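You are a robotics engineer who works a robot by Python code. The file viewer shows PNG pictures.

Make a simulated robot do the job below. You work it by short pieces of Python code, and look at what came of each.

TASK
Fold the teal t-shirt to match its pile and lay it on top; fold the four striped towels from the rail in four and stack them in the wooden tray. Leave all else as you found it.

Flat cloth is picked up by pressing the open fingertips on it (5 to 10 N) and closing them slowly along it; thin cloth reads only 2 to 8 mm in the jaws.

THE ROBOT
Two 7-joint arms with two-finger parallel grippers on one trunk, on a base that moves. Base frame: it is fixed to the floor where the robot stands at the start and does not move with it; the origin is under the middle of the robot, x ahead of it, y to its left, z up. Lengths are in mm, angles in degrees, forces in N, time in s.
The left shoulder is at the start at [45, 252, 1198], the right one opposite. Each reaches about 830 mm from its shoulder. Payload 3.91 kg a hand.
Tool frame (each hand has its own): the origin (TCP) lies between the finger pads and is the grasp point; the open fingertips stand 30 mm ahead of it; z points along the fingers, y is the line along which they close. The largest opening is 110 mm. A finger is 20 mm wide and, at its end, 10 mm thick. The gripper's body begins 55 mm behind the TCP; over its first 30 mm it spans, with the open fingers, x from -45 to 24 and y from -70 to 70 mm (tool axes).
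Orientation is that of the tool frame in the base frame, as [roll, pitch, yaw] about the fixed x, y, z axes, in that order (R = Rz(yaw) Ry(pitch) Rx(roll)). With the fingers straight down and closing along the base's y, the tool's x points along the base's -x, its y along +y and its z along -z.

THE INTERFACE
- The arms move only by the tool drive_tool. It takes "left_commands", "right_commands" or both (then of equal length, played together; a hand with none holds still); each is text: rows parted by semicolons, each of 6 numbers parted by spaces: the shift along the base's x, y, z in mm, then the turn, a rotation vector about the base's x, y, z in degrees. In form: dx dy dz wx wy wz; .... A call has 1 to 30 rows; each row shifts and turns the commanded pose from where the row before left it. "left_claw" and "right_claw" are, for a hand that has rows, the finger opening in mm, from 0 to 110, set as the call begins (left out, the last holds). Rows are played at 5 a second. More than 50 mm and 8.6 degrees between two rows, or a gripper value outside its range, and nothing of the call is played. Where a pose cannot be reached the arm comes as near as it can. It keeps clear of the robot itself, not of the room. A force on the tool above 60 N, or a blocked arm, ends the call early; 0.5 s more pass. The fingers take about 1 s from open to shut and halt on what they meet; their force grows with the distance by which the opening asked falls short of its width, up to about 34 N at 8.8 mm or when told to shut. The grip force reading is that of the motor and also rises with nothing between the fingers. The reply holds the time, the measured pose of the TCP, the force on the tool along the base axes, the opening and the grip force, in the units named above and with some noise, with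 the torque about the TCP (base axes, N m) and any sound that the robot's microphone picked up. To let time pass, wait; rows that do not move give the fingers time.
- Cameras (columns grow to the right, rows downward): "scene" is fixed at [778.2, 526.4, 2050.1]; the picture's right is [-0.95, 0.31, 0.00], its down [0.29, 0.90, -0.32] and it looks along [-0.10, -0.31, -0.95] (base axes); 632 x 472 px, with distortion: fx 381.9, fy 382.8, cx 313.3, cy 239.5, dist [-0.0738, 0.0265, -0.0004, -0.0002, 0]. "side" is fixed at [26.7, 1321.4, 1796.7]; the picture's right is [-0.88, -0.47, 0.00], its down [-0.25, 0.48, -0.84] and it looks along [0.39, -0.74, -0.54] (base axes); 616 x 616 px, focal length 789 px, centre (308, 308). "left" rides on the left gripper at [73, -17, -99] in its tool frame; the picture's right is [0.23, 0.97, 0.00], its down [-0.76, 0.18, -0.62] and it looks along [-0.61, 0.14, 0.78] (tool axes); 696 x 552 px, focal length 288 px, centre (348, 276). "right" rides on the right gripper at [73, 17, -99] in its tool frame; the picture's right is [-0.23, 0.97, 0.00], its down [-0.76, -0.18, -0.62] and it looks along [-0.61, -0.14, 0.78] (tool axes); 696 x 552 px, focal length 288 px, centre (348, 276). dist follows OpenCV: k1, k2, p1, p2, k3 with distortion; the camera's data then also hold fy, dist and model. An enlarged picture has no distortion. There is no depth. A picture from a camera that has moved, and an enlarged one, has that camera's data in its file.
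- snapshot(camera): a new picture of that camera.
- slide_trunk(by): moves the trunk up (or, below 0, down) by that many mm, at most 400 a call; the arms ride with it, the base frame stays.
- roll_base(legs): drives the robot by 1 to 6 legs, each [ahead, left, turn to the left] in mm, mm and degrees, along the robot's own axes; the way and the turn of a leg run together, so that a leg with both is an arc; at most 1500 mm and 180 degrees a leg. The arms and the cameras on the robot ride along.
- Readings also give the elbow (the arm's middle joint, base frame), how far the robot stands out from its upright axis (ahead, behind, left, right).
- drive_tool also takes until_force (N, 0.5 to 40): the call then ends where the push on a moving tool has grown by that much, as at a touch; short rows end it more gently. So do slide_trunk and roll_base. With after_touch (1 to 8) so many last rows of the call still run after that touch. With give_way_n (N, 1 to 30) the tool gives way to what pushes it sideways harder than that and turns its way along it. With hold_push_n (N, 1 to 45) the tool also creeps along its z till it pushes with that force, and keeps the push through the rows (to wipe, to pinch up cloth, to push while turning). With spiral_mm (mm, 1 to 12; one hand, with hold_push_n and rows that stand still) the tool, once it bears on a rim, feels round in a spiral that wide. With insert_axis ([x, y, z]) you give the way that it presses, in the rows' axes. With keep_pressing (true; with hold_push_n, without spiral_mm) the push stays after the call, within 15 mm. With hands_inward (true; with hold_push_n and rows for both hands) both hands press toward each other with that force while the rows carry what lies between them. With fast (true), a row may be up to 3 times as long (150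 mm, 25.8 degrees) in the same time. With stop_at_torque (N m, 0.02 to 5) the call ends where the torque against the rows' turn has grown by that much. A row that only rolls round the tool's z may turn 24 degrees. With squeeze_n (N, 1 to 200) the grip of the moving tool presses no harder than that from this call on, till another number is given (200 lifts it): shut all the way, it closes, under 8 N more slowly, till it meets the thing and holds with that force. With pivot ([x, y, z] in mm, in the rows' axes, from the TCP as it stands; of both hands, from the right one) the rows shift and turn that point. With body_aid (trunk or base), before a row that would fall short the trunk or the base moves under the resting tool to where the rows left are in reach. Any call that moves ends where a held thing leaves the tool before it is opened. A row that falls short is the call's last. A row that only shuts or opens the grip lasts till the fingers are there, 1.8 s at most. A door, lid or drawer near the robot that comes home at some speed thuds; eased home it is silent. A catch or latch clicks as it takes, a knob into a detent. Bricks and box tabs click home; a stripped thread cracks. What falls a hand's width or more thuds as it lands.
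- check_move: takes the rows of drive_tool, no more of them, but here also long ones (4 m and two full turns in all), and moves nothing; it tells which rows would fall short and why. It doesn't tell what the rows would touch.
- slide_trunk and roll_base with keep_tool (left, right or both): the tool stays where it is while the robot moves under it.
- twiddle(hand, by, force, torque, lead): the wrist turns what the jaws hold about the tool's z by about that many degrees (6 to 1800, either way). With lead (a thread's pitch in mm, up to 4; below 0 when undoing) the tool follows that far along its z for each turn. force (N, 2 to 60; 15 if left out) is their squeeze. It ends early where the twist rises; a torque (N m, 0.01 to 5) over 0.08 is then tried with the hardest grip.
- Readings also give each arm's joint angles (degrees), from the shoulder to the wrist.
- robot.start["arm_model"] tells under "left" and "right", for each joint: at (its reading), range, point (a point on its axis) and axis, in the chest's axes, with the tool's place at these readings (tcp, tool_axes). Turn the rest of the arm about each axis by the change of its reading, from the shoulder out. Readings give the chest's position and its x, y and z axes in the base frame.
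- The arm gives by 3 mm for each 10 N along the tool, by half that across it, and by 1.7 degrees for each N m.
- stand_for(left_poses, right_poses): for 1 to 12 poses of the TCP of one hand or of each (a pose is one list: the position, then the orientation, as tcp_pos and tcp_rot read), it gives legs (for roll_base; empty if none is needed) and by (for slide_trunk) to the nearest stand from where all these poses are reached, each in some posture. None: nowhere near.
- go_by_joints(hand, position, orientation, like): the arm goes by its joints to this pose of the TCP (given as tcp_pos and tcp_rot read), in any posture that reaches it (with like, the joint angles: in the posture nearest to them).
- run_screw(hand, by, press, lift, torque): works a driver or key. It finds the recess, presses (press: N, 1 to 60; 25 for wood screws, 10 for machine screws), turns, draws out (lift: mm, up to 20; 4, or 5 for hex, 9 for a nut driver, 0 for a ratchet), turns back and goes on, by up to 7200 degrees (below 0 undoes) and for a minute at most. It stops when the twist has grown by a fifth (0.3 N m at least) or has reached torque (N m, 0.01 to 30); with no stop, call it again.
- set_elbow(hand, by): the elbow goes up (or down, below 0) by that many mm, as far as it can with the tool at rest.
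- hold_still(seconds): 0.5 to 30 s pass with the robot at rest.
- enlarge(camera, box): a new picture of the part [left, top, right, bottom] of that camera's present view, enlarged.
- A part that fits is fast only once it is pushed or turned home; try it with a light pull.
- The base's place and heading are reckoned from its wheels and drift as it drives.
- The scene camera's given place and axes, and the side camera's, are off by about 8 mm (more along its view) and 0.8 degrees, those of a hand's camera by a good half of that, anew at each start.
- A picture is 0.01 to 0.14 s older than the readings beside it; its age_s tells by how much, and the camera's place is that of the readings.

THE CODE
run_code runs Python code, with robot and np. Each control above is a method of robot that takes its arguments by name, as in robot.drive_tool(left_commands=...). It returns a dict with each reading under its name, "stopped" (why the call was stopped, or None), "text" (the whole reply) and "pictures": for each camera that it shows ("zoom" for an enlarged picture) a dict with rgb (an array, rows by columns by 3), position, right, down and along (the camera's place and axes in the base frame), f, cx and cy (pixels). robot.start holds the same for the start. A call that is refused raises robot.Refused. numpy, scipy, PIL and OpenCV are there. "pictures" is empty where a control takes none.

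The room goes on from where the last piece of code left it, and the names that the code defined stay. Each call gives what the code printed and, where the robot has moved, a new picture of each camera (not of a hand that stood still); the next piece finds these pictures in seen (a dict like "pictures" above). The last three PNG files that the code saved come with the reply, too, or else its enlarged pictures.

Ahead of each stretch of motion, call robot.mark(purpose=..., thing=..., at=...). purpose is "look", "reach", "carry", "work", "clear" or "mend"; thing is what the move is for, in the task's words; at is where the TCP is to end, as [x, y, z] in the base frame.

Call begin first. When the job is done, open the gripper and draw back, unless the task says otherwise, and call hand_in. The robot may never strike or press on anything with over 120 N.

Request:
begin()

```text
The code runs in /workdir/runs/start0.
time: 0.0
left_tcp_pos: [295.7, 316.9, 1296.4]
left_tcp_rot: [179.7, -0.1, -179.6]
left_force: [0.0, 0.0, 0.0]
left_moment: [0.0, 0.0, 0.0]
left_grip_width: 110.0
left_grip_force: 0.0
left_joint angles: [16.1, 123.7, 43.1, 116.6, -41.9, 102.8, -132.9]
left_elbow: [80.0, 518.0, 1398.3]
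right_tcp_pos: [300.7, -33.0, 1335.7]
right_tcp_rot: [180.0, 0.1, 179.6]
right_force: [0.0, 0.0, 0.0]
right_moment: [0.0, 0.0, 0.0]
right_grip_width: 110.0
right_grip_force: 0.1
right_joint angles: [155.2, 17.9, -81.9, 96.9, -43.1, 103.4, -91.4]
right_elbow: [269.9, -326.0, 1433.0]
trunk travel left (down, up): [-455.0, 59.0]
robot x, y, heading: [0.7, -0.2, -0.2]
stands out: [360.0, 280.0, 600.0, 390.0]
chest position: [25.9, 0.0, 1205.0]
chest axes: [[0.9411, 0.0, -0.3383], [0.0, 1.0, 0.0], [0.3383, 0.0, 0.9411]]
at 0 s; pictures: scene, right, left, side
```

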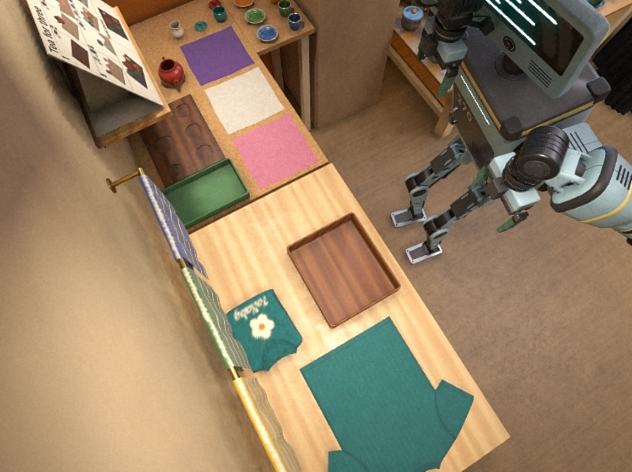

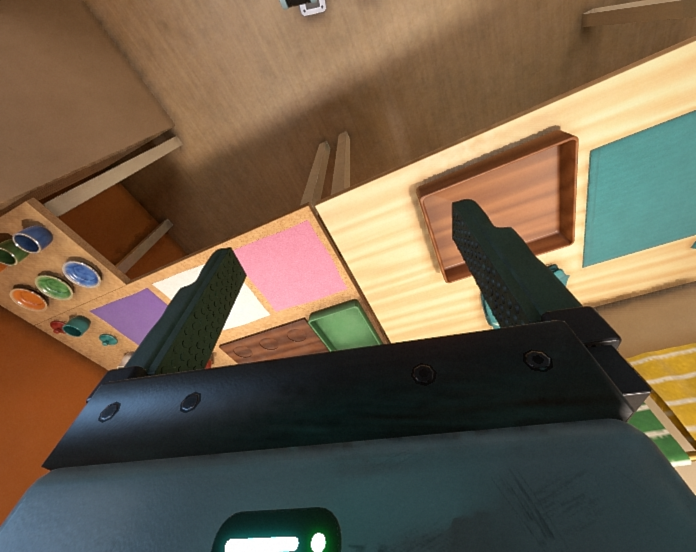

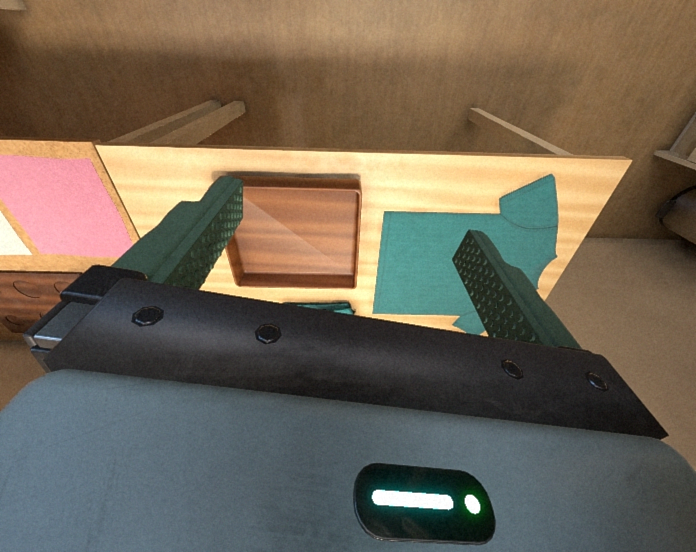

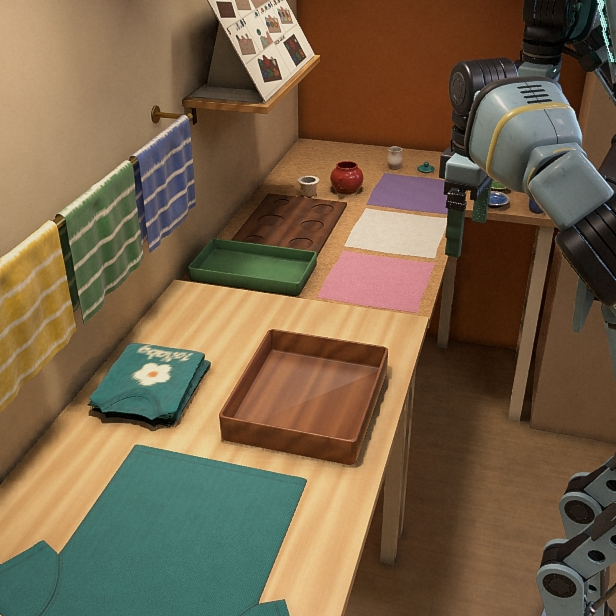

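```python
import numpy as np, cv2, json
from PIL import Image
print(robot.start.keys())
for k,v in robot.start['pictures'].items():
    print(k,{a:(b if a!='rgb' else b.shape) for a,b in v.items()})
print(json.dumps(robot.start['arm_model'],default=lambda o:np.asarray(o).tolist()))
def save(p,name,scale=1):
    im=Image.fromarray(p['rgb'] if isinstance(p,dict) else p)
    if scale!=1: im=im.resize((int(im.width*scale),int(im.height*scale)),Image.LANCZOS)
    im.save(name)
z1=robot.enlarge(camera='scene',box=[200,270,320,390])['pictures']['zoom']
z2=robot.enlarge(camera='side',box=[70,310,230,450])['pictures']['zoom']
z3=robot.enlarge(camera='scene',box=[280,290,520,472])['pictures']['zoom']
for z in (z1,z2,z3): print({a:(b if a!='rgb' else b.shape) for a,b in z.items()})
save(z1,'a.png');save(z2,'b.png');save(z3,'c.png')
```

```text
dict_keys(['stopped', 'text', 'time', 'left_tcp_pos', 'left_tcp_rot', 'left_force', 'left_moment', 'left_grip_width', 'left_grip_force', 'left_joint angles', 'left_elbow', 'right_tcp_pos', 'right_tcp_rot', 'right_force', 'right_moment', 'right_grip_width', 'right_grip_force', 'right_joint angles', 'right_elbow', 'trunk travel left (down, up)', 'robot x, y, heading', 'stands out', 'chest position', 'chest axes', 'pictures', 'arm_model'])
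scene {'position': array([ 778.2,  526.4, 2050.1]), 'right': array([-0.9507,  0.31  ,  0.    ]), 'down': array([ 0.2934,  0.9   , -0.3224]), 'along': array([-0.0999, -0.3065, -0.9466]), 'f': 381.9, 'cx': 313.3, 'cy': 239.5, 'fy': 382.8, 'dist': array([-0.0738,  0.0265, -0.0004, -0.0002,  0.    ]), 'model': 'radial', 'age_s': 0.045, 'rgb': (472, 632, 3)}
right {'position': array([ 227.2,  -14.4, 1434.5]), 'right': array([2.341e-01, 9.722e-01, 7.000e-04]), 'down': array([ 0.7602, -0.1835,  0.6232]), 'along': array([ 0.6061, -0.1453, -0.782 ]), 'f': 287.9, 'cx': 348.0, 'cy': 276.0, 'age_s': 0.049, 'rgb': (552, 696, 3)}
left {'position': array([ 222.4,  298.6, 1395.1]), 'right': array([-0.234 ,  0.9722,  0.0066]), 'down': array([0.7626, 0.1793, 0.6215]), 'along': array([ 0.6031,  0.1505, -0.7833]), 'f': 287.9, 'cx': 348.0, 'cy': 276.0, 'age_s': 0.043, 'rgb': (552, 696, 3)}
side {'position': array([  26.7, 1321.4, 1796.7]), 'right': array([-0.8849, -0.4658,  0.    ]), 'down': array([-0.2514,  0.4776, -0.8418]), 'along': array([ 0.3921, -0.7449, -0.5397]), 'f': 789.3, 'cx': 308.0, 'cy': 308.0, 'age_s': 0.057, 'rgb': (616, 616, 3)}
{"left": {"at": [16.06, 123.7, 43.06, 116.65, -41.89, 102.77, -132.87], "range": [[-66.0, 170.0], [-23.0, 147.0], [-147.0, 147.0], [2.0, 144.0], [-164.0, 164.0], [-115.0, 115.0], [-172.0, 172.0]], "point": [[20.0, 182.0, 0.0], [20.0, 252.0, 0.0], [4.7, 335.1, 53.2], [-14.7, 517.5, 199.9], [43.1, 464.8, 266.5], [159.3, 316.1, 356.2], [177.7, 316.3, 304.4]], "axis": [[0.0, -1.0, 0.0], [0.961, 0.0, 0.2766], [0.1535, -0.832, -0.5332], [0.8243, 0.4054, -0.3952], [-0.5559, 0.7118, -0.4294], [0.6852, 0.6848, 0.248], [-0.336, -0.0049, 0.9419]], "slides": [false, false, false, false, false, false, false], "tcp": [223.1, 317.0, 177.2], "tool_axes": [[-0.9418,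 -0.0062, -0.336], [-0.0074, 1.0, 0.0025], [0.336, 0.0049, -0.9419]]}, "right": {"at": [155.18, 17.87, -81.86, 96.93, -43.13, 103.42, -91.4], "range": [[-66.0, 170.0], [-23.0, 147.0], [-147.0, 147.0], [2.0, 144.0], [-164.0, 164.0], [-115.0, 115.0], [-172.0, 172.0]], "point": [[20.0, -182.0, 0.0], [20.0, -252.0, 0.0], [59.9, -282.6, 86.2], [153.0, -325.9, 297.5], [160.0, -236.0, 346.9], [149.8, -32.9, 394.6], [168.4, -32.9, 342.9]], "axis": [[0.0, -1.0, 0.0], [0.9076, 0.0, -0.4198], [0.3996, -0.3068, 0.8638], [-0.9167, -0.1347, 0.3762], [-0.0492, 0.9723, 0.2284], [-0.9401, 0.0322, -0.3394], [0.3396, -0.0006, -0.9406]], "slides": [false, false, false, false, false, false, false], "tcp": [214.3, -33.0, 215.9], "tool_axes": [[-0.9406, 0.0078, -0.3396], [0.0075, 1.0, 0.0021], [0.3396, -0.0006, -0.9406]]}}
{'position': array([ 778.2,  526.4, 2050.1]), 'right': array([-0.9507,  0.31  ,  0.    ]), 'down': array([ 0.2934,  0.9   , -0.3224]), 'along': array([-0.0999, -0.3065, -0.9466]), 'f': 1474.5, 'cx': 525.3, 'cy': -117.6, 'age_s': 0.045, 'rgb': (472, 632, 3)}
{'position': array([  26.7, 1321.4, 1796.7]), 'right': array([-0.8849, -0.4658,  0.    ]), 'down': array([-0.2514,  0.4776, -0.8418]), 'along': array([ 0.3921, -0.7449, -0.5397]), 'f': 3038.8, 'cx': 916.3, 'cy': 30.8, 'age_s': 0.057, 'rgb': (616, 616, 3)}
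{'position': array([ 778.2,  526.4, 2050.1]), 'right': array([-0.9507,  0.31  ,  0.    ]), 'down': array([ 0.2934,  0.9   , -0.3224]), 'along': array([-0.0999, -0.3065, -0.9466]), 'f': 943.4, 'cx': 92.0, 'cy': -124.7, 'age_s': 0.045, 'rgb': (472, 632, 3)}
at 0 s; pictures: a.png, b.png, c.png
```

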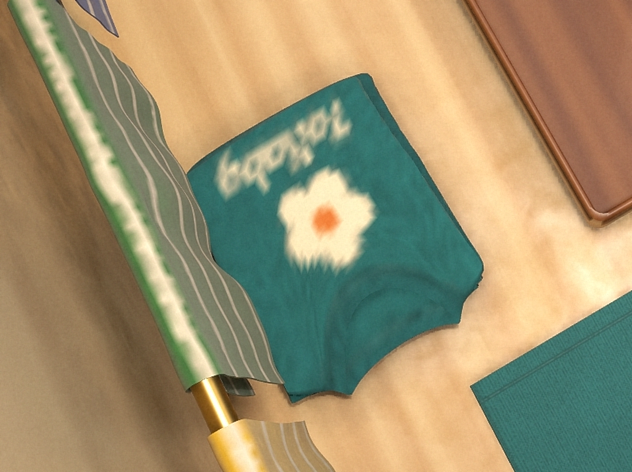

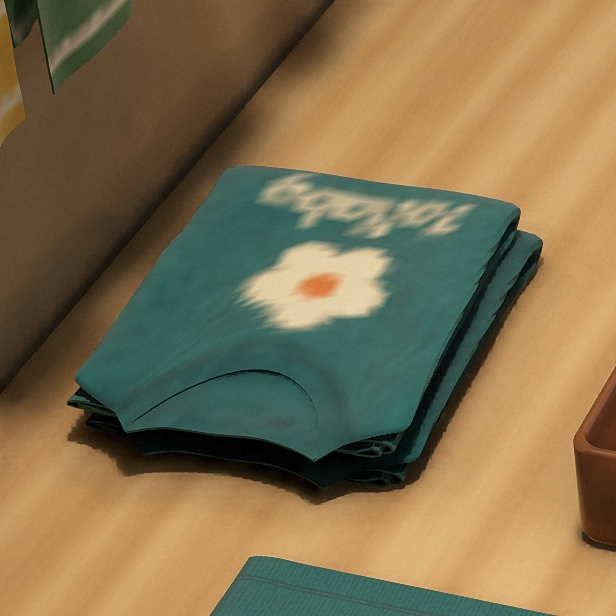

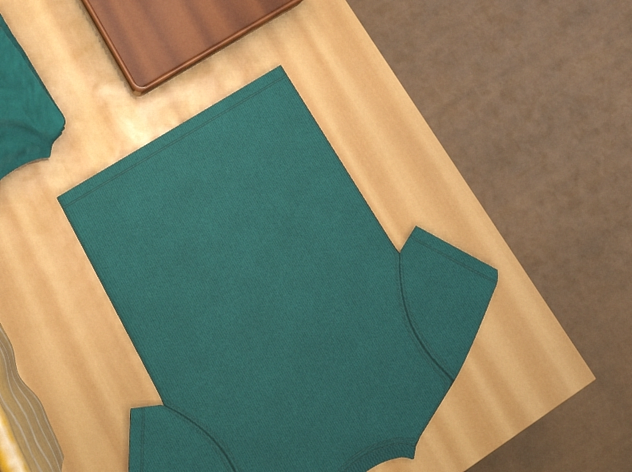

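```python
def ray(p,u,v):
    f=p['f'];fy=p.get('fy',f)
    if 'dist' in p and p['dist'] is not None:
        K=np.array([[f,0,p['cx']],[0,fy,p['cy']],[0,0,1]])
        xy=cv2.undistortPoints(np.array([[[u,v]]],float),K,np.array(p['dist'],float))[0,0]
    else: xy=((u-p['cx'])/f,(v-p['cy'])/fy)
    d=np.array(p['along'])+xy[0]*np.array(p['right'])+xy[1]*np.array(p['down'])
    return np.array(p['position'],float),d/np.linalg.norm(d)
def onz(p,u,v,z):
    o,d=ray(p,u,v);return o+d*(z-o[2])/d[2]
def onx(p,u,v,x):
    o,d=ray(p,u,v);return o+d*(x-o[0])/d[0]
def tri(*obs):
    A=np.zeros((3,3));b=np.zeros(3);rs=[]
    for p,u,v in obs:
        o,d=ray(p,u,v);M=np.eye(3)-np.outer(d,d);A+=M;b+=M@o;rs.append((o,M))
    X=np.linalg.solve(A,b)
    return X.round(1),[round(float(np.linalg.norm(M@(X-o))),1) for o,M in rs]
def proj(p,X):
    X=np.asarray(X,float);D=X-np.array(p['position'])
    z=D@np.array(p['along']);x=D@np.array(p['right'])/z;y=D@np.array(p['down'])/z
    if 'dist' in p and p['dist'] is not None:
        k1,k2,p1,p2,k3=p['dist'];r2=x*x+y*y;s=1+k1*r2+k2*r2*r2+k3*r2**3
        x,y=x*s+2*p1*x*y+p2*(r2+2*x*x),y*s+p1*(r2+2*y*y)+2*p2*x*y
    u=x*p['f']+p['cx'];v=y*p.get('fy',p['f'])+p['cy']
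    u=np.where(z>1,u,-1e4);v=np.where(z>1,v,-1e4)
    return np.stack([u,v],-1)
def top(p,z,xr,yr,s=1.0,grid=50):
    # up = +x, left = +y
    xs=np.arange(xr[1],xr[0],-1/s);ys=np.arange(yr[1],yr[0],-1/s)
    X=np.stack(list(np.meshgrid(xs,ys,indexing='ij'))+[np.full((len(xs),len(ys)),z)],-1)
    uv=proj(p,X).astype(np.float32)
    im=cv2.remap(p['rgb'],uv[...,0],uv[...,1],cv2.INTER_CUBIC)
    if grid:
        ov=im.copy()
        for x in range(int(np.ceil(xr[0]/grid)*grid),int(xr[1]),grid):
            r=int((xr[1]-x)*s);cv2.line(ov,(0,r),(im.shape[1],r),(255,255,255),1)
        for y in range(int(np.ceil(yr[0]/grid)*grid),int(yr[1]),grid):
            c=int((yr[1]-y)*s);cv2.line(ov,(c,0),(c,im.shape[0]),(255,255,255),1)
        im=cv2.addWeighted(ov,0.3,im,0.7,0)
        for x in range(int(np.ceil(xr[0]/grid)*grid),int(xr[1]),grid):
            r=int((xr[1]-x)*s);cv2.putText(im,str(x),(2,r-2),cv2.FONT_HERSHEY_SIMPLEX,0.4,(255,0,0),1)
        for y in range(int(np.ceil(yr[0]/grid)*grid),int(yr[1]),grid):
            c=int((yr[1]-y)*s);cv2.putText(im,str(y),(c+2,12),cv2.FONT_HERSHEY_SIMPLEX,0.4,(255,0,0),1)
    return im
S=robot.start['pictures']
sc,sd,L0,R0=S['scene'],S['side'],S['left'],S['right']
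print('hem near',tri((sc,389,317.5),(sd,306,479),(L0,384,211.5),(R0,591,150)))
print('hem far',tri((sc,300.5,369.5),(sd,136,445),(L0,373.5,312.5),(R0,583,264)))
print('table near right',tri((sc,331,163),(sd,428,317),(L0,96,145),(R0,316,204)))
print('table near left',tri((sc,510,437),(L0,632,159)))
print('hem near fixed',tri((sc,389,317.5),(sd,306,479)))
print('hem far fixed',tri((sc,300.5,369.5),(sd,136,445)))
print('hem near hands',tri((L0,384,211.5),(R0,591,150)))
print('hem far hands',tri((L0,373.5,312.5),(R0,583,264)))
```

```text
hem near (array([495.7, 445.3, 800.9]), [7.0, 5.4, 13.0, 15.5])
hem far (array([816.7, 511.2, 796.1]), [5.0, 6.4, 16.0, 16.3])
table near right (array([ 488.9, -150.5,  792.6]), [3.0, 5.3, 9.3, 7.1])
table near left (array([262.8, 915.1, 778.9]), [4.3, 4.3])
hem near fixed (array([493.9, 450. , 810. ]), [4.3, 4.3])
hem far fixed (array([813.5, 513.2, 804.1]), [4.5, 4.5])
hem near hands (array([508.4, 456.1, 773.3]), [13.0, 13.0])
hem far hands (array([870.3, 543.3, 739.8]), [11.3, 11.3])
at 0 s; pictures: none, as the robot has not moved
```

```python
a=top(sc,800,(200,1150),(-300,1150),0.8,100);save(a,'a.png')
a=top(sd,800,(200,1150),(-300,1150),0.8,100);save(a,'b.png')
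z=robot.enlarge(camera='side',box=[0,90,300,420])['pictures']['zoom'];zs_rail=z;save(z,'c.png')
```

```text
at 0 s; pictures: a.png, b.png, c.png
```

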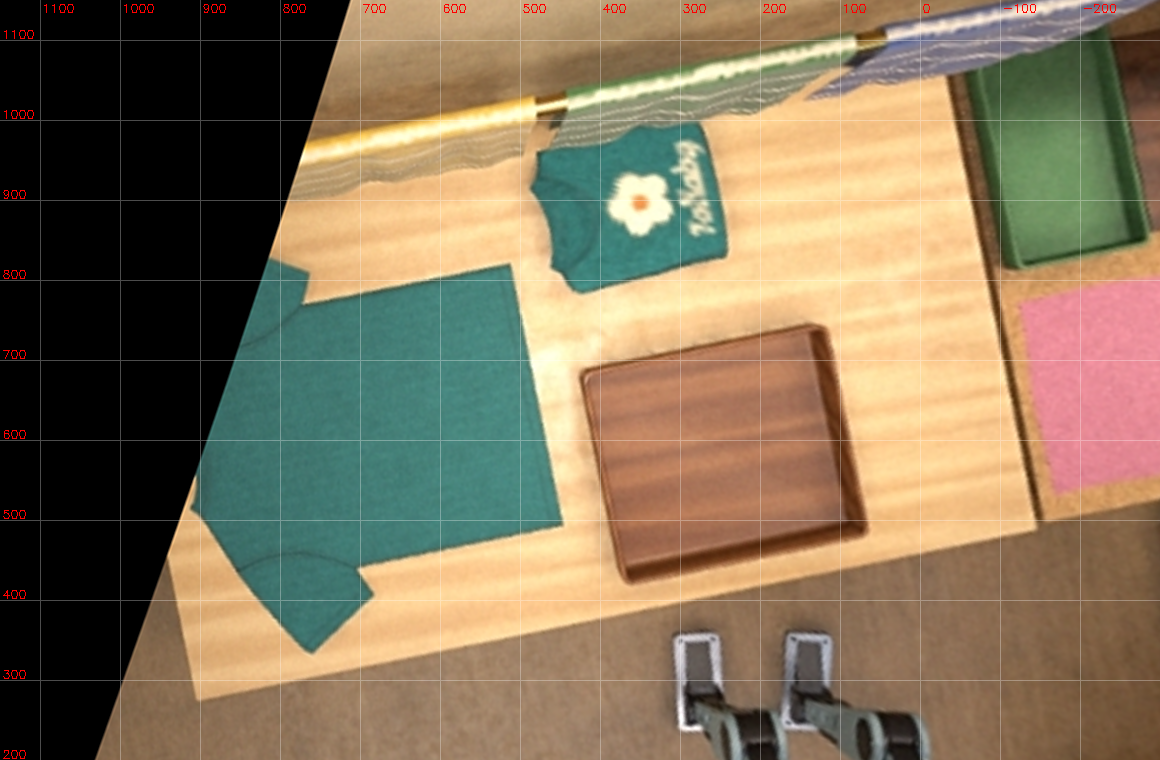

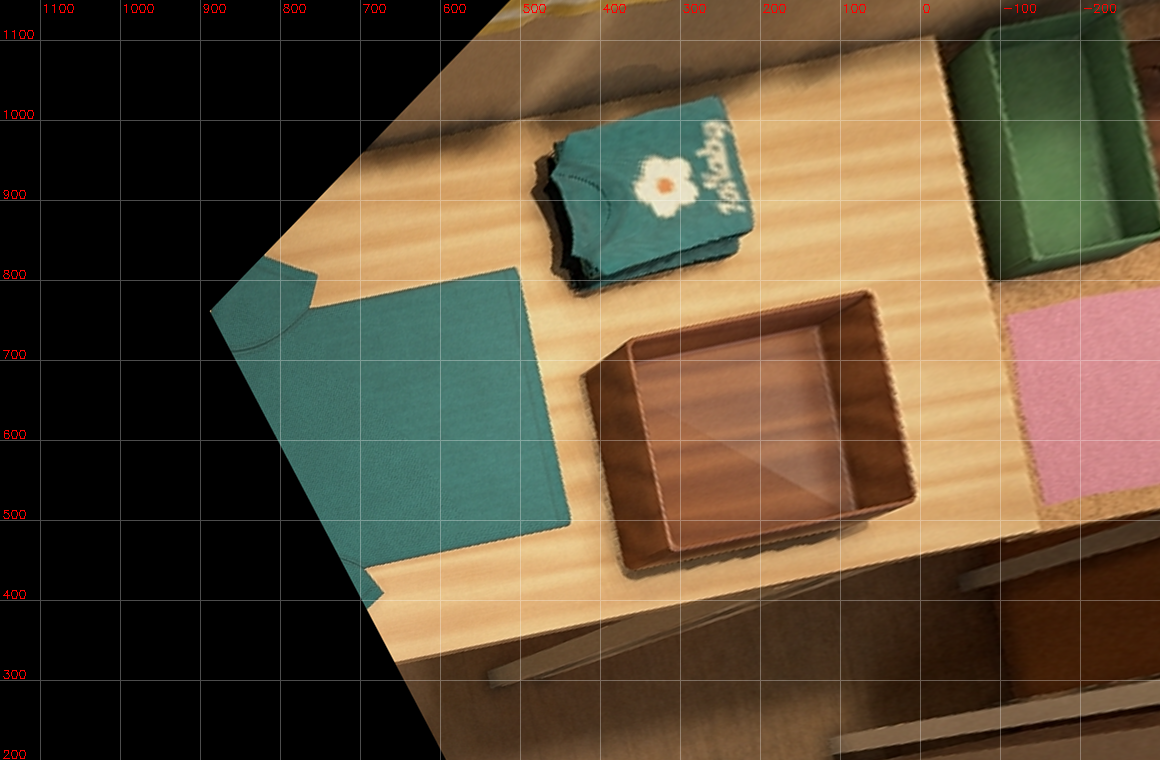

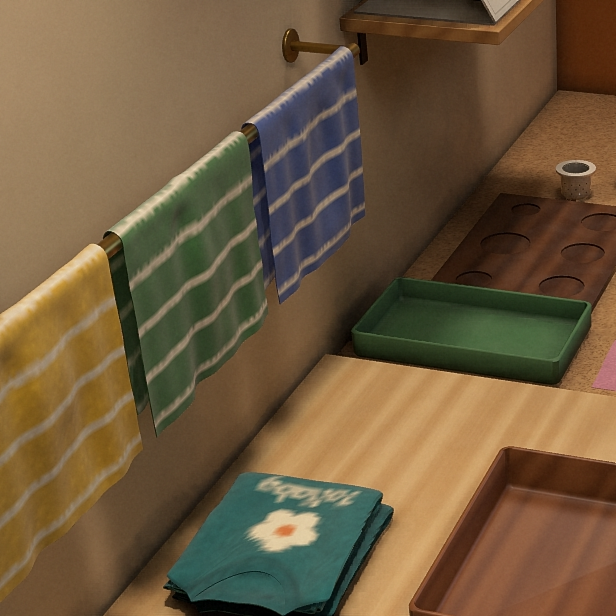

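```python
def zoom(cam,box):
    return robot.enlarge(camera=cam,box=[int(b) for b in box])['pictures']['zoom']
zp=zoom('side',[80,355,190,440]);save(zp,'a.png',1.5)
zr=zoom('scene',[90,150,330,400]);save(zr,'b.png',1.5)
zl=zoom('scene',[370,20,632,290]);save(zl,'c.png',1.5)
```

```text
at 0 s; pictures: a.png, b.png, c.png
```

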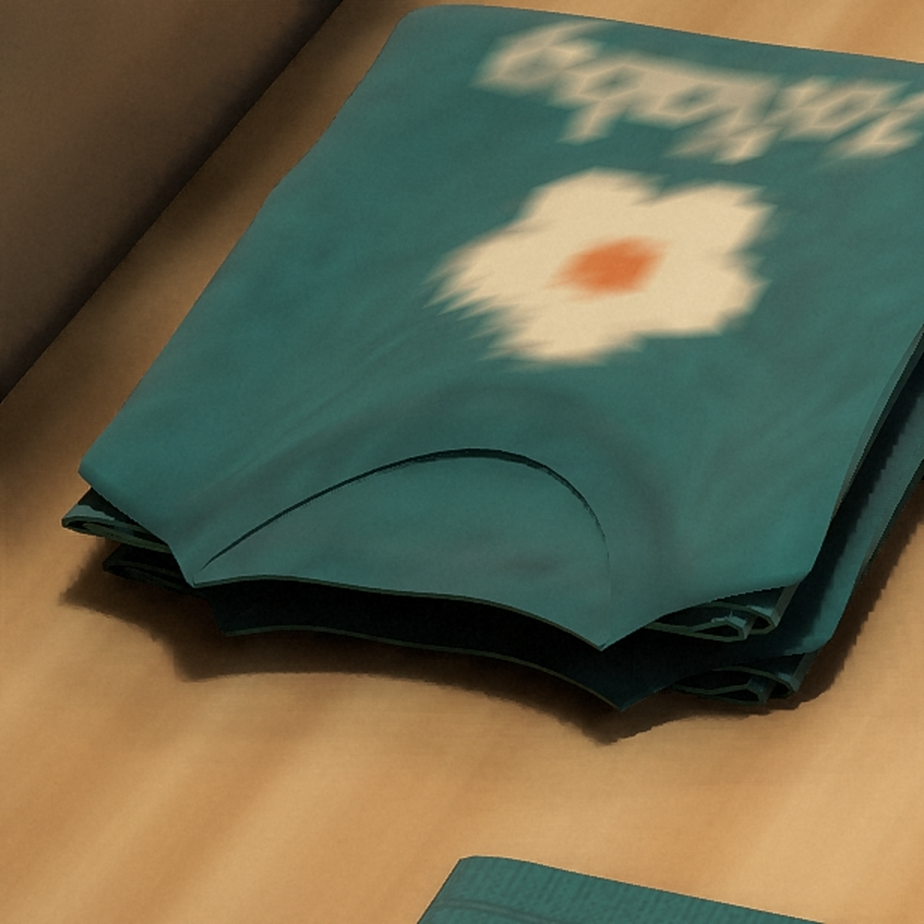

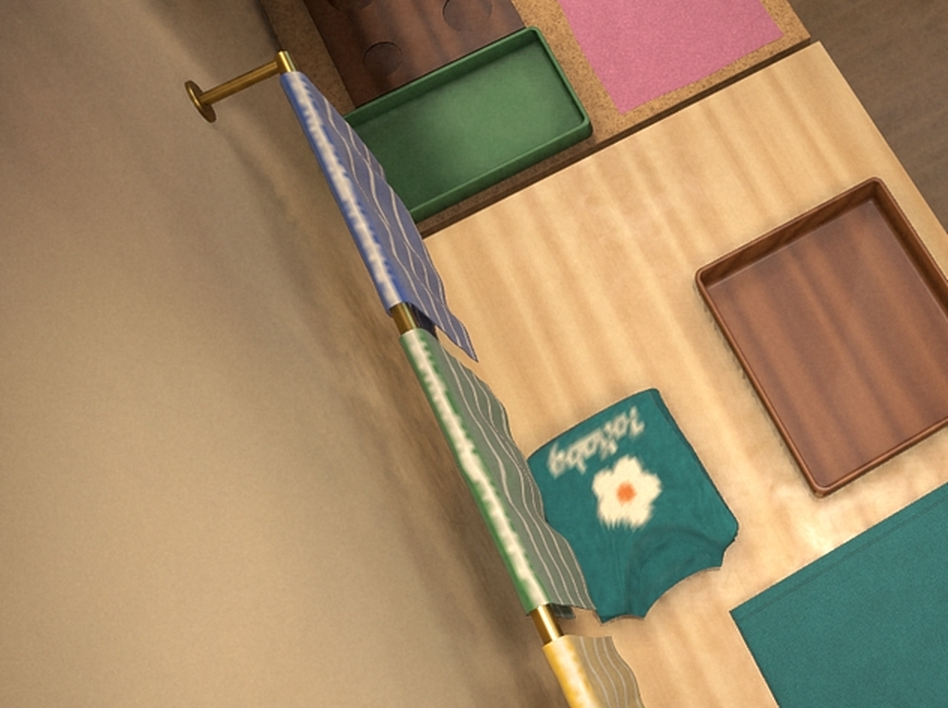

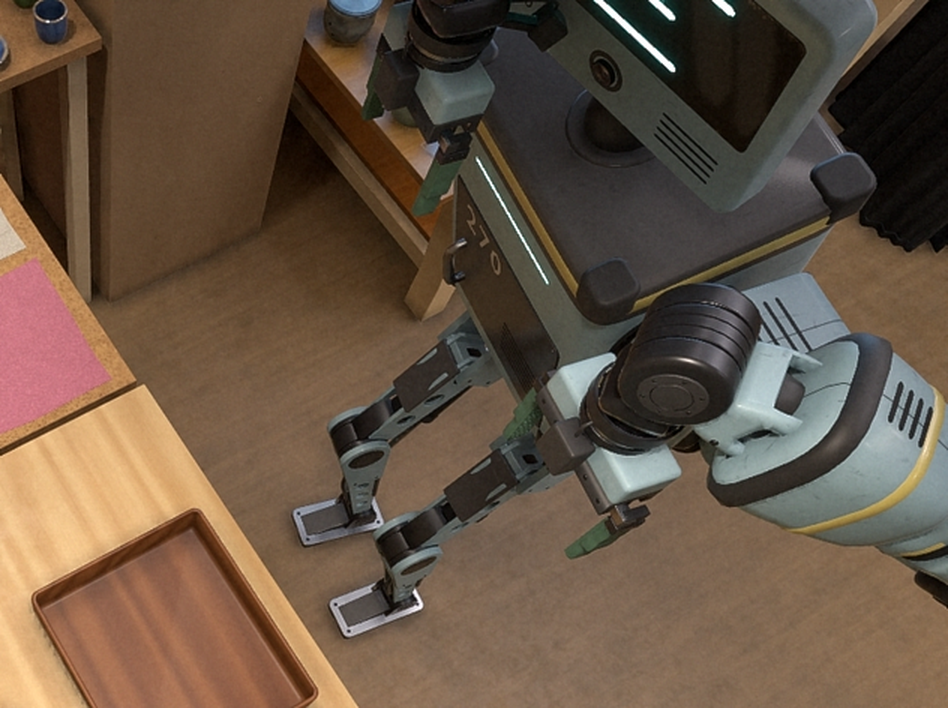

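```python
TH=np.radians(11.4)
Rt=np.array([[np.cos(TH),-np.sin(TH),0],[np.sin(TH),np.cos(TH),0],[0,0,1]])
def T2B(p): return np.asarray(p,float)@Rt.T
def B2T(p): return np.asarray(p,float)@Rt
def show(n,r): print(n,'base',r[0],'tab',B2T(r[0]).round(0),r[1])
s=1/1.5
show('rail blue/green gap',tri((zr,403*s,318*s),(zs_rail,250,130)))
show('rail green/yellow gap',tri((zr,547*s,625*s),(zs_rail,110,243)))
show('rail bracket wall',tri((zr,203*s,101*s),(zs_rail,291,45)))
show('rail end',tri((zr,284*s,58*s),(zs_rail,354,48)))
show('blue low left',tri((zr,477*s,362*s),(zs_rail,280,303)))
show('green low left',tri((zr,594*s,609*s),(zs_rail,157,436)))
show('yellow low right',tri((zr,611*s,637*s),(zs_rail,142,447)))
show('flower',tri((z1,325,219),(z2,317,286)))
show('pile collar near',tri((z1,459,324),(z2,316,461)))
show('pile collar far',tri((z1,351,396),(z2,127,433)))
show('pile shoulder near',tri((z1,481,283),(z2,407,430)))
show('pile shoulder far',tri((z1,288,398),(z2,76,380)))
show('pile fold near',tri((z1,361,76),(z2,519,206)))
show('tray1',tri((sc,333,327),(sd,220,415)))
show('tray2',tri((sc,400,287),(sd,359,440)))
show('tray3',tri((sc,353,212),(sd,388,347)))
show('tray4',tri((sc,288,250),(sd,270,330)))
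for n,u,v in [('hem near',282,66),('hem far',57,197),('pit near',400,252),('cuff lo near',416,226),('cuff hi near',498,271),('shoulder near',453,382),('neck near',414,458),('pit far',163,404),('cuff lo far',130,408),('tab corner',595,378)]:
    print(n,B2T(onz(z3,u,v,803)).round(0))
for n,u,v in [('foot R front',298,528),('foot L front',337,622),('foot L back',420,600)]:
    print(n,onz(zl,u*s,v*s,10).round(0))
print('knee',tri((zl,400*s,535*s),(sd,565,580)),tri((zl,350*s,430*s),(sd,583,510)))
```

```text
rail blue/green gap base [ 989.3  216.4 1219.3] tab [1013.   17. 1219.] [3.6, 3.6]
rail green/yellow gap base [ 934.7  482.  1220. ] tab [1012.  288. 1220.] [4.4, 4.4]
rail bracket wall base [1121.5  -33.6 1212.8] tab [1093. -255. 1213.] [0.3, 0.3]
rail end base [1044.9  -52.9 1215.3] tab [1014. -258. 1215.] [0.4, 0.4]
blue low left base [ 981.2  210.3 1016.8] tab [1003.   12. 1017.] [2.2, 2.2]
green low left base [ 930.2  472.1 1011.5] tab [1005.  279. 1012.] [3.6, 3.6]
yellow low right base [ 920.8  501.2 1019.4] tab [1002.  309. 1019.] [3.2, 3.2]
flower base [891.3 353.7 831.2] tab [944. 171. 831.] [2.5, 2.5]
pile collar near base [811.  463.8 827.9] tab [887. 294. 828.] [4.3, 4.3]
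pile collar far base [907.3 489.  826.6] tab [986. 300. 827.] [4.6, 4.6]
pile shoulder near base [781.4 436.8 837.7] tab [852. 274. 838.] [9.0, 9.0]
pile shoulder far base [952.9 474.4 832. ] tab [1028.  277.  832.] [5.9, 5.9]
pile fold near base [831.8 252.2 837.7] tab [865.  83. 838.] [1.4, 1.4]
tray1 base [680.7 426.9 863.2] tab [752. 284. 863.] [3.1, 3.1]
tray2 base [434.2 372.7 861.3] tab [499. 280. 861.] [7.7, 7.7]
tray3 base [493.7  89.1 862.9] tab [502. -10. 863.] [2.1, 2.1]
tray4 base [739.3 147.5 861.5] tab [754.  -2. 862.] [4.1, 4.1]
hem near [571. 344. 803.]
hem far [905. 341. 803.]
pit near [569. 605. 803.]
cuff lo near [534. 590. 803.]
cuff hi near [477. 681. 803.]
shoulder near [598. 752. 803.]
neck near [684. 794. 803.]
pit far [908. 604. 803.]
cuff lo far [943. 588. 803.]
tab corner [449. 831. 803.]
foot R front [  90. -104.   10.]
foot L front [ 92. 132.  10.]
foot L back [-104.  142.   10.]
knee (array([ 53.5,  92.1, 406.5]), [3.1, 3.1]) (array([  58.2, -134.9,  402.3]), [6.5, 6.5])
at 0 s; pictures: none, as the robot has not moved
```

```python
za=zoom('left',[470,0,696,300]);save(za,'a.png',1.3)
zb=zoom('side',[150,0,350,150]);save(zb,'b.png',1.3)
for n,u,v in [('table leg foot',472,110),('thing leg',657,155),('bag',662,205),('wall base',600,239),('corner thing',20,5)]:
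    print(n,B2T(onz(L0,u,v,0)).round(0))
from scipy.spatial.transform import Rotation as Rot
from scipy.optimize import least_squares
AM=robot.start['arm_model']
def fk_chest(h,q):
    m=AM[h];R=np.eye(3);t=np.zeros(3);pts=[]
    for i in range(7):
        p=np.array(m['point'][i]);ax=np.array(m['axis'][i]);ax=ax/np.linalg.norm(ax)
        pts.append(R@p+t)
        Ri=Rot.from_rotvec(ax*np.radians(q[i]-m['at'][i])).as_matrix()
        t=t+R@(p-Ri@p);R=R@Ri
    return R@np.array(m['tcp'])+t,R@np.array(m['tool_axes']).T,np.array(pts)
st=robot.start
def chest(r): return np.array(r['chest position']),np.array(r['chest axes']).T
def fk(h,q,ch):
    p,R,pts=fk_chest(h,q);c,C=ch
    return c+C@p,C@R,c+pts@C.T
def rpy(R): return Rot.from_matrix(R).as_euler('xyz',degrees=True)
def Rm(r): return Rot.from_euler('xyz',r,degrees=True).as_matrix()
for h in('left','right'):
    p,R,pts=fk(h,st[h+'_joint angles'],chest(st));print(p.round(1),rpy(R).round(1),pts.round(0))
print(robot.check_move(left_commands='0 0 -100 0 0 0')['text'])
```

```text
table leg foot [465. 793.   0.]
thing leg [ 616. 1715.    0.]
bag [ 858. 1918.    0.]
wall base [1071. 1713.    0.]
corner thing [ 202. -901.    0.]
[ 295.8  317.1 1296.8] [ 1.797e+02 -1.000e-01 -1.797e+02] [[  45.  182. 1198.]
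 [  45.  252. 1198.]
 [  48.  335. 1253.]
 [  80.  517. 1398.]
 [ 156.  465. 1441.]
 [ 296.  316. 1487.]
 [ 296.  316. 1432.]]
[ 300.8  -33.1 1335.8] [1.800e+02 1.000e-01 1.795e+02] [[  45. -182. 1198.]
 [  45. -252. 1198.]
 [ 111. -283. 1266.]
 [ 270. -326. 1433.]
 [ 294. -236. 1477.]
 [ 301.  -33. 1526.]
 [ 301.  -33. 1471.]]
every row is in reach
at 0 s; pictures: scene, side, a.png, b.png
```

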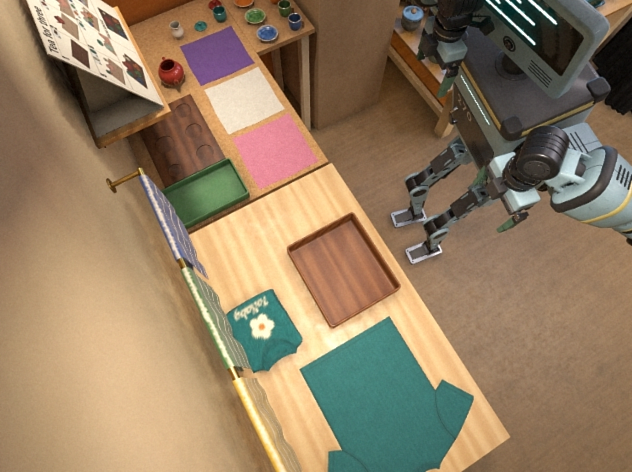

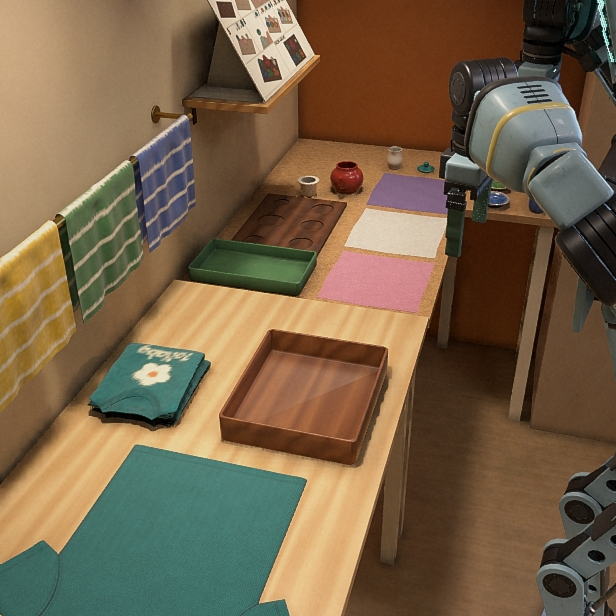

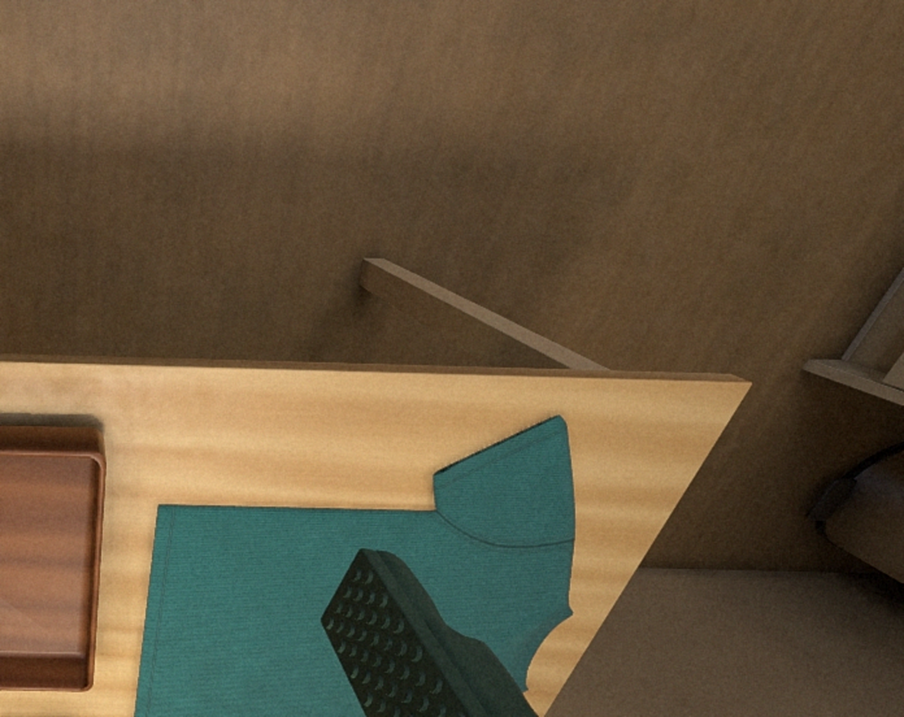

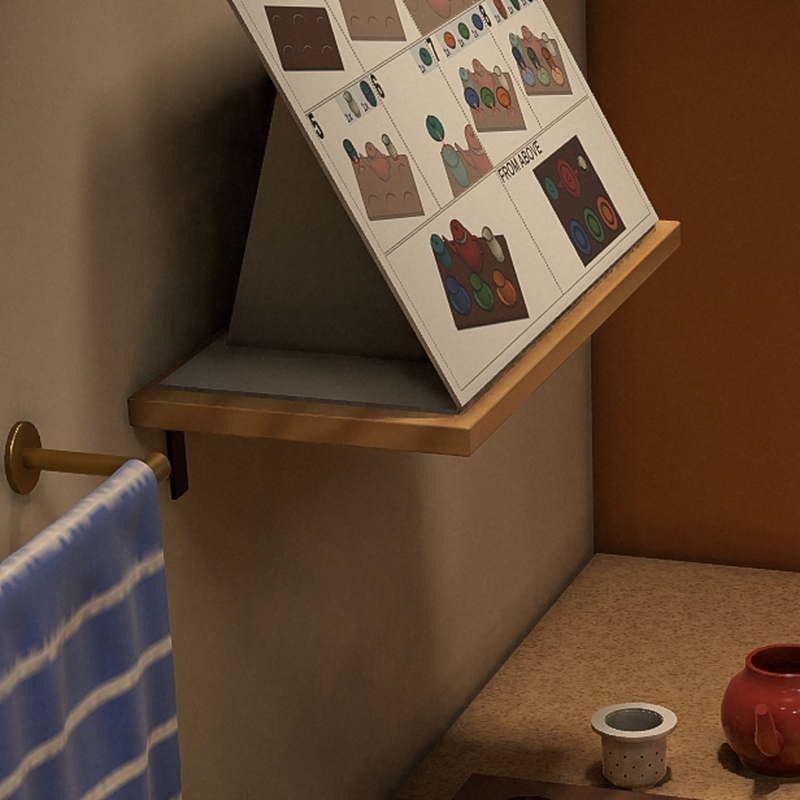

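```python
R0t=np.diag([-1.,1.,-1.])
def ori(yaw=0,fa=0,fb=0):
    """table frame tool orientation; fa: fingertips lean toward +a (deg); fb: toward +b"""
    return Rot.from_rotvec(np.radians([fb,-fa,0])).as_matrix()@Rot.from_euler('z',yaw,degrees=True).as_matrix()@R0t
def tip2tcp(tip,R): return np.asarray(tip,float)-30*R[:,2]
def poseB(tip,R): return list(T2B(tip2tcp(tip,R)))+list(rpy(Rt@R))
print(ori(0,30,0)[:,2],ori(0,0,30)[:,2])
ZT=803
LP=[poseB([512,640,ZT],ori()),poseB([785,640,ZT+15],ori(0,-25)),poseB([965,640,ZT],ori(0,25)),poseB([690,640,ZT+15],ori(0,50))]
RP=[poseB([580,370,ZT],ori()),poseB([720,370,ZT+15],ori(0,-25)),poseB([896,370,ZT],ori(0,25)),poseB([756,370,ZT+15],ori(0,50))]
print(robot.stand_for(left_poses=LP,right_poses=RP))
```

```text
[ 0.5        0.        -0.8660254] [ 0.         0.5       -0.8660254]
{'stopped': None, 'text': 'legs: [[300.0, 375.0, 0.0], [0.0, 0.0, 30.0]]\nby: 0.0', 'legs': [[300.0, 375.0, 0.0], [0.0, 0.0, 30.0]], 'by': 0.0, 'pictures': {}}
at 0 s; pictures: scene, side
```

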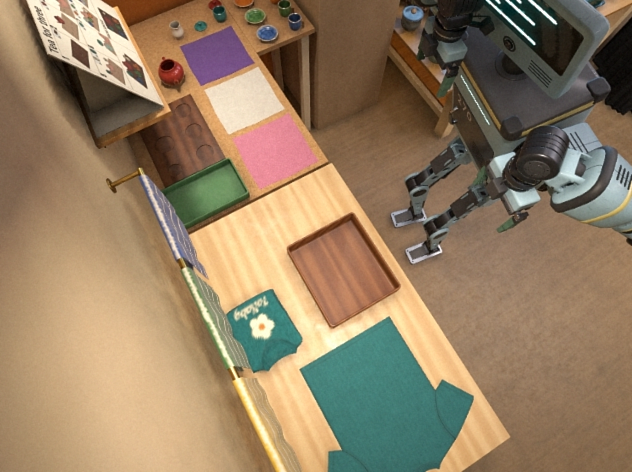

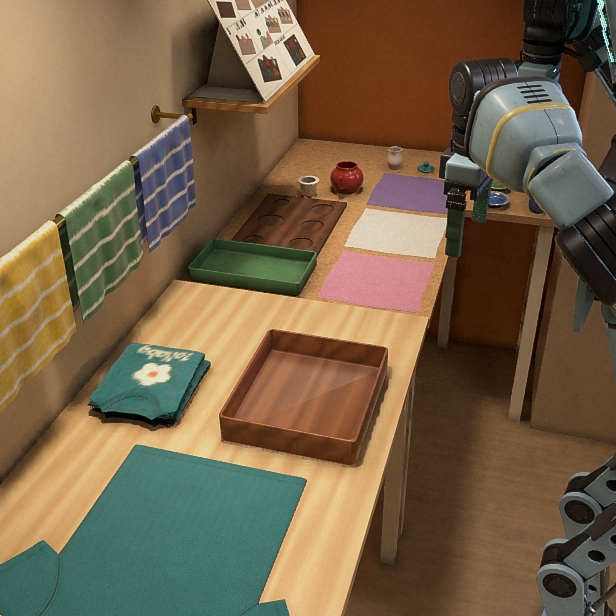

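```python
def ony(p,u,v,y):
    o,d=ray(p,u,v);return o+d*(y-o[1])/d[1]
s=1/1.5
for y in (130,160,180):
    print(y,'top front left',ony(zl,590*s,300*s,y).round(0),'low front left',ony(zl,520*s,395*s,y).round(0),'low front right',ony(zl,455*s,275*s,-y).round(0), 'side low',ony(sd,575,330,-y).round(0))
def ik(h,p,R,ch,q0,w=0.02):
    lo,hi=np.array(AM[h]['range']).T
    q0=np.clip(q0,lo+1,hi-1)
    def res(q):
        pp,RR,_=fk(h,q,ch)
        return np.r_[(pp-p),Rot.from_matrix(RR@R.T).as_rotvec()*300,w*(q-q0)]
    r=least_squares(res,q0,bounds=(lo,hi),max_nfev=60)
    return r.x,np.linalg.norm(r.fun[:6])
def chest_at(a,b,head=0,dz=0):
    c,C=chest(st);Rz=Rt@Rot.from_euler('z',head,degrees=True).as_matrix()
    return T2B([a,b,0])+Rz@(c+[0,0,dz]),Rz@C
def test(h,poses,ch,q0=None):
    q=np.array(q0 if q0 is not None else [40,40,0,80,0,40,0],float)
    for P in poses:
        best=None
        for qq in [q,np.array(st[h+'_joint angles'])]:
            x,e=ik(h,np.array(P[:3]),Rm(P[3:]),ch,qq)
            if best is None or e<best[1]-0.5: best=(x,e)
        q=best[0];pts=fk(h,q,ch)[2]
        print(h,'err %.1f'%best[1],q.round(0),'elbow',B2T(pts[3]).round(0),'sh-wrist %.0f'%np.linalg.norm(pts[5]-pts[1]))
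for a in (250,290):
    print(a);ch=chest_at(a,510)
    test('left',LP,ch);test('right',RP,ch)
zc=zoom('side',[430,20,616,400]);save(zc,'a.png',1.3)
```

```text
130 top front left [ 122.  130. 1219.] low front left [ 109.  130. 1019.] low front right [  21. -130.  881.] side low [ 167. -130.  877.]
160 top front left [ 172.  160. 1282.] low front left [ 159.  160. 1097.] low front right [ -14. -160.  828.] side low [ 170. -160.  858.]
180 top front left [ 205.  180. 1324.] low front left [ 193.  180. 1149.] low front right [ -37. -180.  792.] side low [ 172. -180.  846.]
250
left err 0.0 [  37.   30.  -55.  134.   35. -115.   70.] elbow [399. 906. 916.] sh-wrist 305
left err 0.0 [  79.    2.  -45.   40.   50. -112.   27.] elbow [ 592.  753. 1046.] sh-wrist 623
left err 0.0 [ 79.   4. -51.  40.  31. -65.  30.] elbow [ 590.  759. 1042.] sh-wrist 622
left err 0.0 [ 32.  30. -55. 125. -16. -81.  62.] elbow [376. 907. 909.] sh-wrist 351
right err 0.0 [  39.   26.  -46.  124.   36. -115.   59.] elbow [418. 130. 915.] sh-wrist 353
right err 0.0 [  71.   15.  -52.   70.   63. -115.   44.] elbow [ 560.  193. 1006.] sh-wrist 560
right err 0.0 [ 71.  18. -58.  71.  33. -74.  44.] elbow [ 559.  182. 1008.] sh-wrist 556
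right err 0.0 [ 47.  33. -62. 115.  -6. -76.  68.] elbow [441.  99. 944.] sh-wrist 394
290
left err 0.0 [  35.   32.  -60.  140.   32. -115.   76.] elbow [426. 916. 916.] sh-wrist 277
left err 0.0 [  73.   10.  -49.   60.   58. -115.   38.] elbow [ 612.  796. 1014.] sh-wrist 585
left err 0.0 [ 74.  12. -55.  60.  32. -71.  39.] elbow [ 612.  805. 1016.] sh-wrist 585
left err 0.0 [ 35.  35. -66. 130. -19. -86.  71.] elbow [423. 930. 924.] sh-wrist 327
right err 0.0 [  37.   29.  -49.  131.   35. -115.   65.] elbow [442. 116. 915.] sh-wrist 322
right err 0.0 [  67.   20.  -54.   82.   67. -115.   51.] elbow [582. 166. 993.] sh-wrist 523
right err 0.0 [ 69.  23. -61.  83.  32. -78.  50.] elbow [ 583.  154. 1000.] sh-wrist 520
right err 0.0 [ 47.  36. -67. 122.  -9. -80.  73.] elbow [473.  83. 949.] sh-wrist 365
at 0 s; pictures: a.png
```

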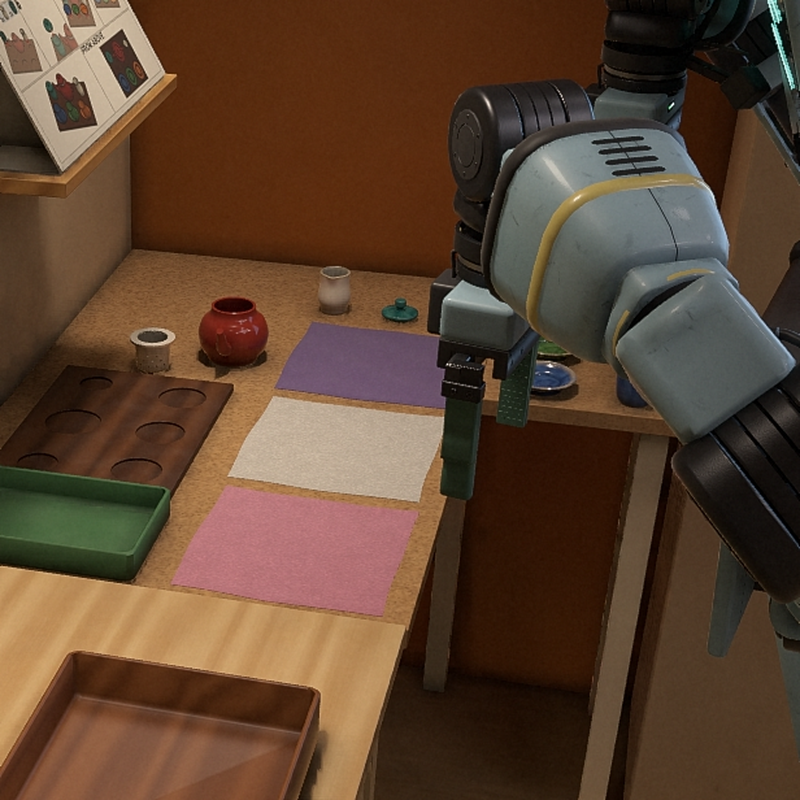

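```python
last=robot.start
def leg_to(a,b,head=0):
    x,y,h=last['robot x, y, heading'];h=np.radians(h)
    tgt=T2B([a,b,0])[:2];d=tgt-[x,y]
    d=np.array([[np.cos(h),np.sin(h)],[-np.sin(h),np.cos(h)]])@d
    ph=TH+np.radians(head)-h
    if abs(ph)>1e-3:
        V=np.array([[np.sin(ph),-(1-np.cos(ph))],[1-np.cos(ph),np.sin(ph)]])/ph
        d=np.linalg.solve(V,d)
    return [round(float(d[0]),1),round(float(d[1]),1),round(float(np.degrees(ph)),2)]
def tip(h,r=None):
    r=r or last;R=Rt.T@Rm(r[h+'_tcp_rot']);return B2T(r[h+'_tcp_pos'])+30*R[:,2],R
def rep(r):
    global last;last=r
    x,y,hd=r['robot x, y, heading']
    print('t',r['time'],'stopped',r['stopped'],'base',B2T([x,y,0])[:2].round(0),round(hd-11.4,1),'chest',B2T(r['chest position']).round(0))
    for h in('left','right'):
        p,R=tip(h,r)
        print(' ',h,'tip',p.round(1),'z',R[:,2].round(2),'y',R[:,1].round(2),'F',B2T(r[h+'_force']).round(1),'w',r[h+'_grip_width'],'gf',r[h+'_grip_force'],'q',np.round(r[h+'_joint angles']),'el',B2T(r[h+'_elbow']).round(0))
    for l in r['text'].split('\n'):
        if not any(l.startswith(k) for k in ('time','left_','right_','trunk','robot x','stands','chest')): print('  >',l)
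    return r
lg=leg_to(255,510);print(lg)
robot.mark(purpose='reach',thing='teal t-shirt',at=list(T2B([965,640,ZT+30])))
rep(robot.roll_base(legs=[lg]))
```

```text
[201.8, 534.3, 11.6]
t 5.8 stopped None base [258. 508.] 0.3 chest [ 286.  506. 1205.]
  left tip [ 554.7  823.4 1265.9] z [-0.  0. -1.] y [-0.01  1.    0.  ] F [0.1 0.7 0.2] w 110.0 gf 0.1 q [  16.  124.   43.  117.  -42.  103. -133.] el [ 338. 1022. 1398.]
  right tip [ 560.4  473.6 1305.6] z [ 0. -0. -1.] y [ 0.01  1.   -0.  ] F [ 0.4  0.2 -0.4] w 110.0 gf 0.1 q [150.  17. -76.  97. -46. 107. -88.] el [ 549.  184. 1416.]
at 6 s; pictures: scene, right, left, side
```

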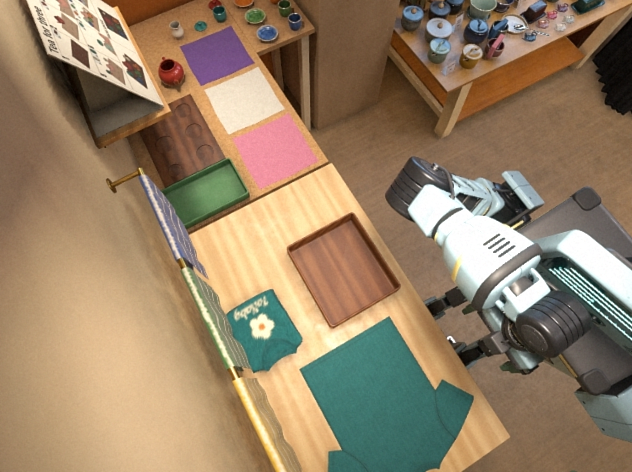

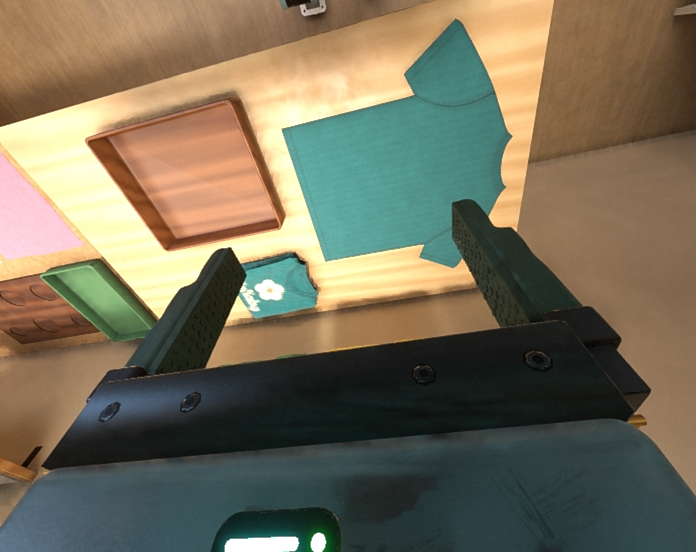

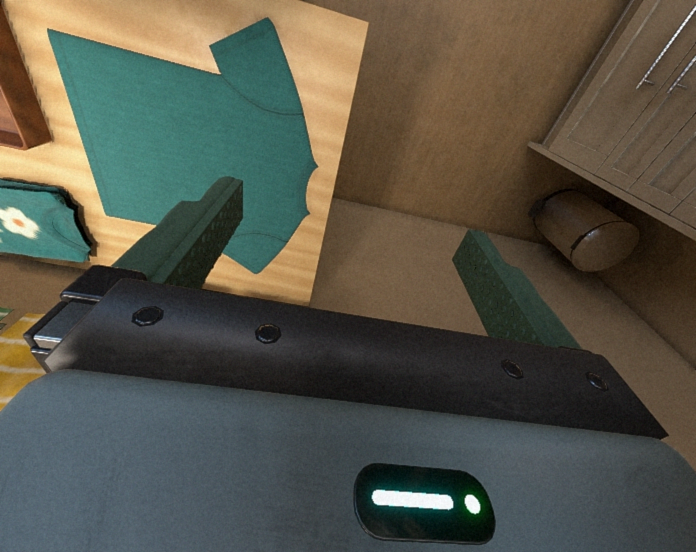

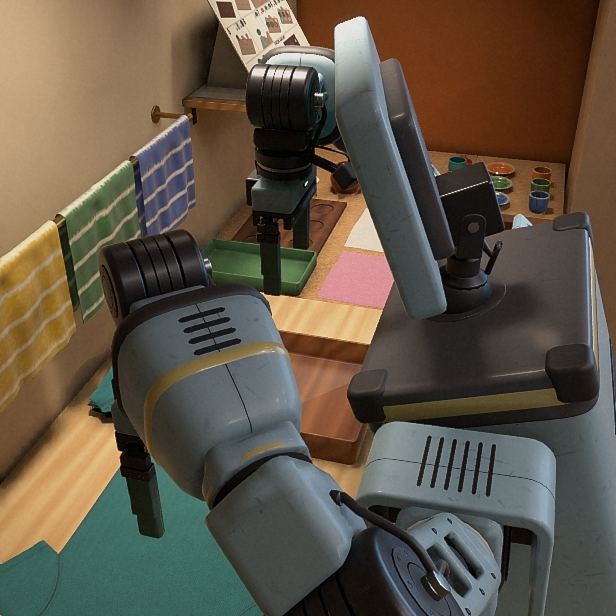

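```python
def topT(p,z,ar,br,s=1.0,grid=50):
    q=dict(p)
    for k in('position','right','down','along'): q[k]=B2T(p[k])
    return top(q,z,ar,br,s,grid)
P1=dict(seen)
save(topT(P1['left'],803,(430,1100),(-50,860),1.1),'a.png')
save(topT(P1['right'],803,(430,1100),(-50,860),1.1),'b.png')
zR1=zoom('right',[270,0,560,300]);save(zR1,'c.png',1.5)
zL1=zoom('left',[30,0,380,310])
```

```text
at 6 s; pictures: a.png, b.png, c.png
```

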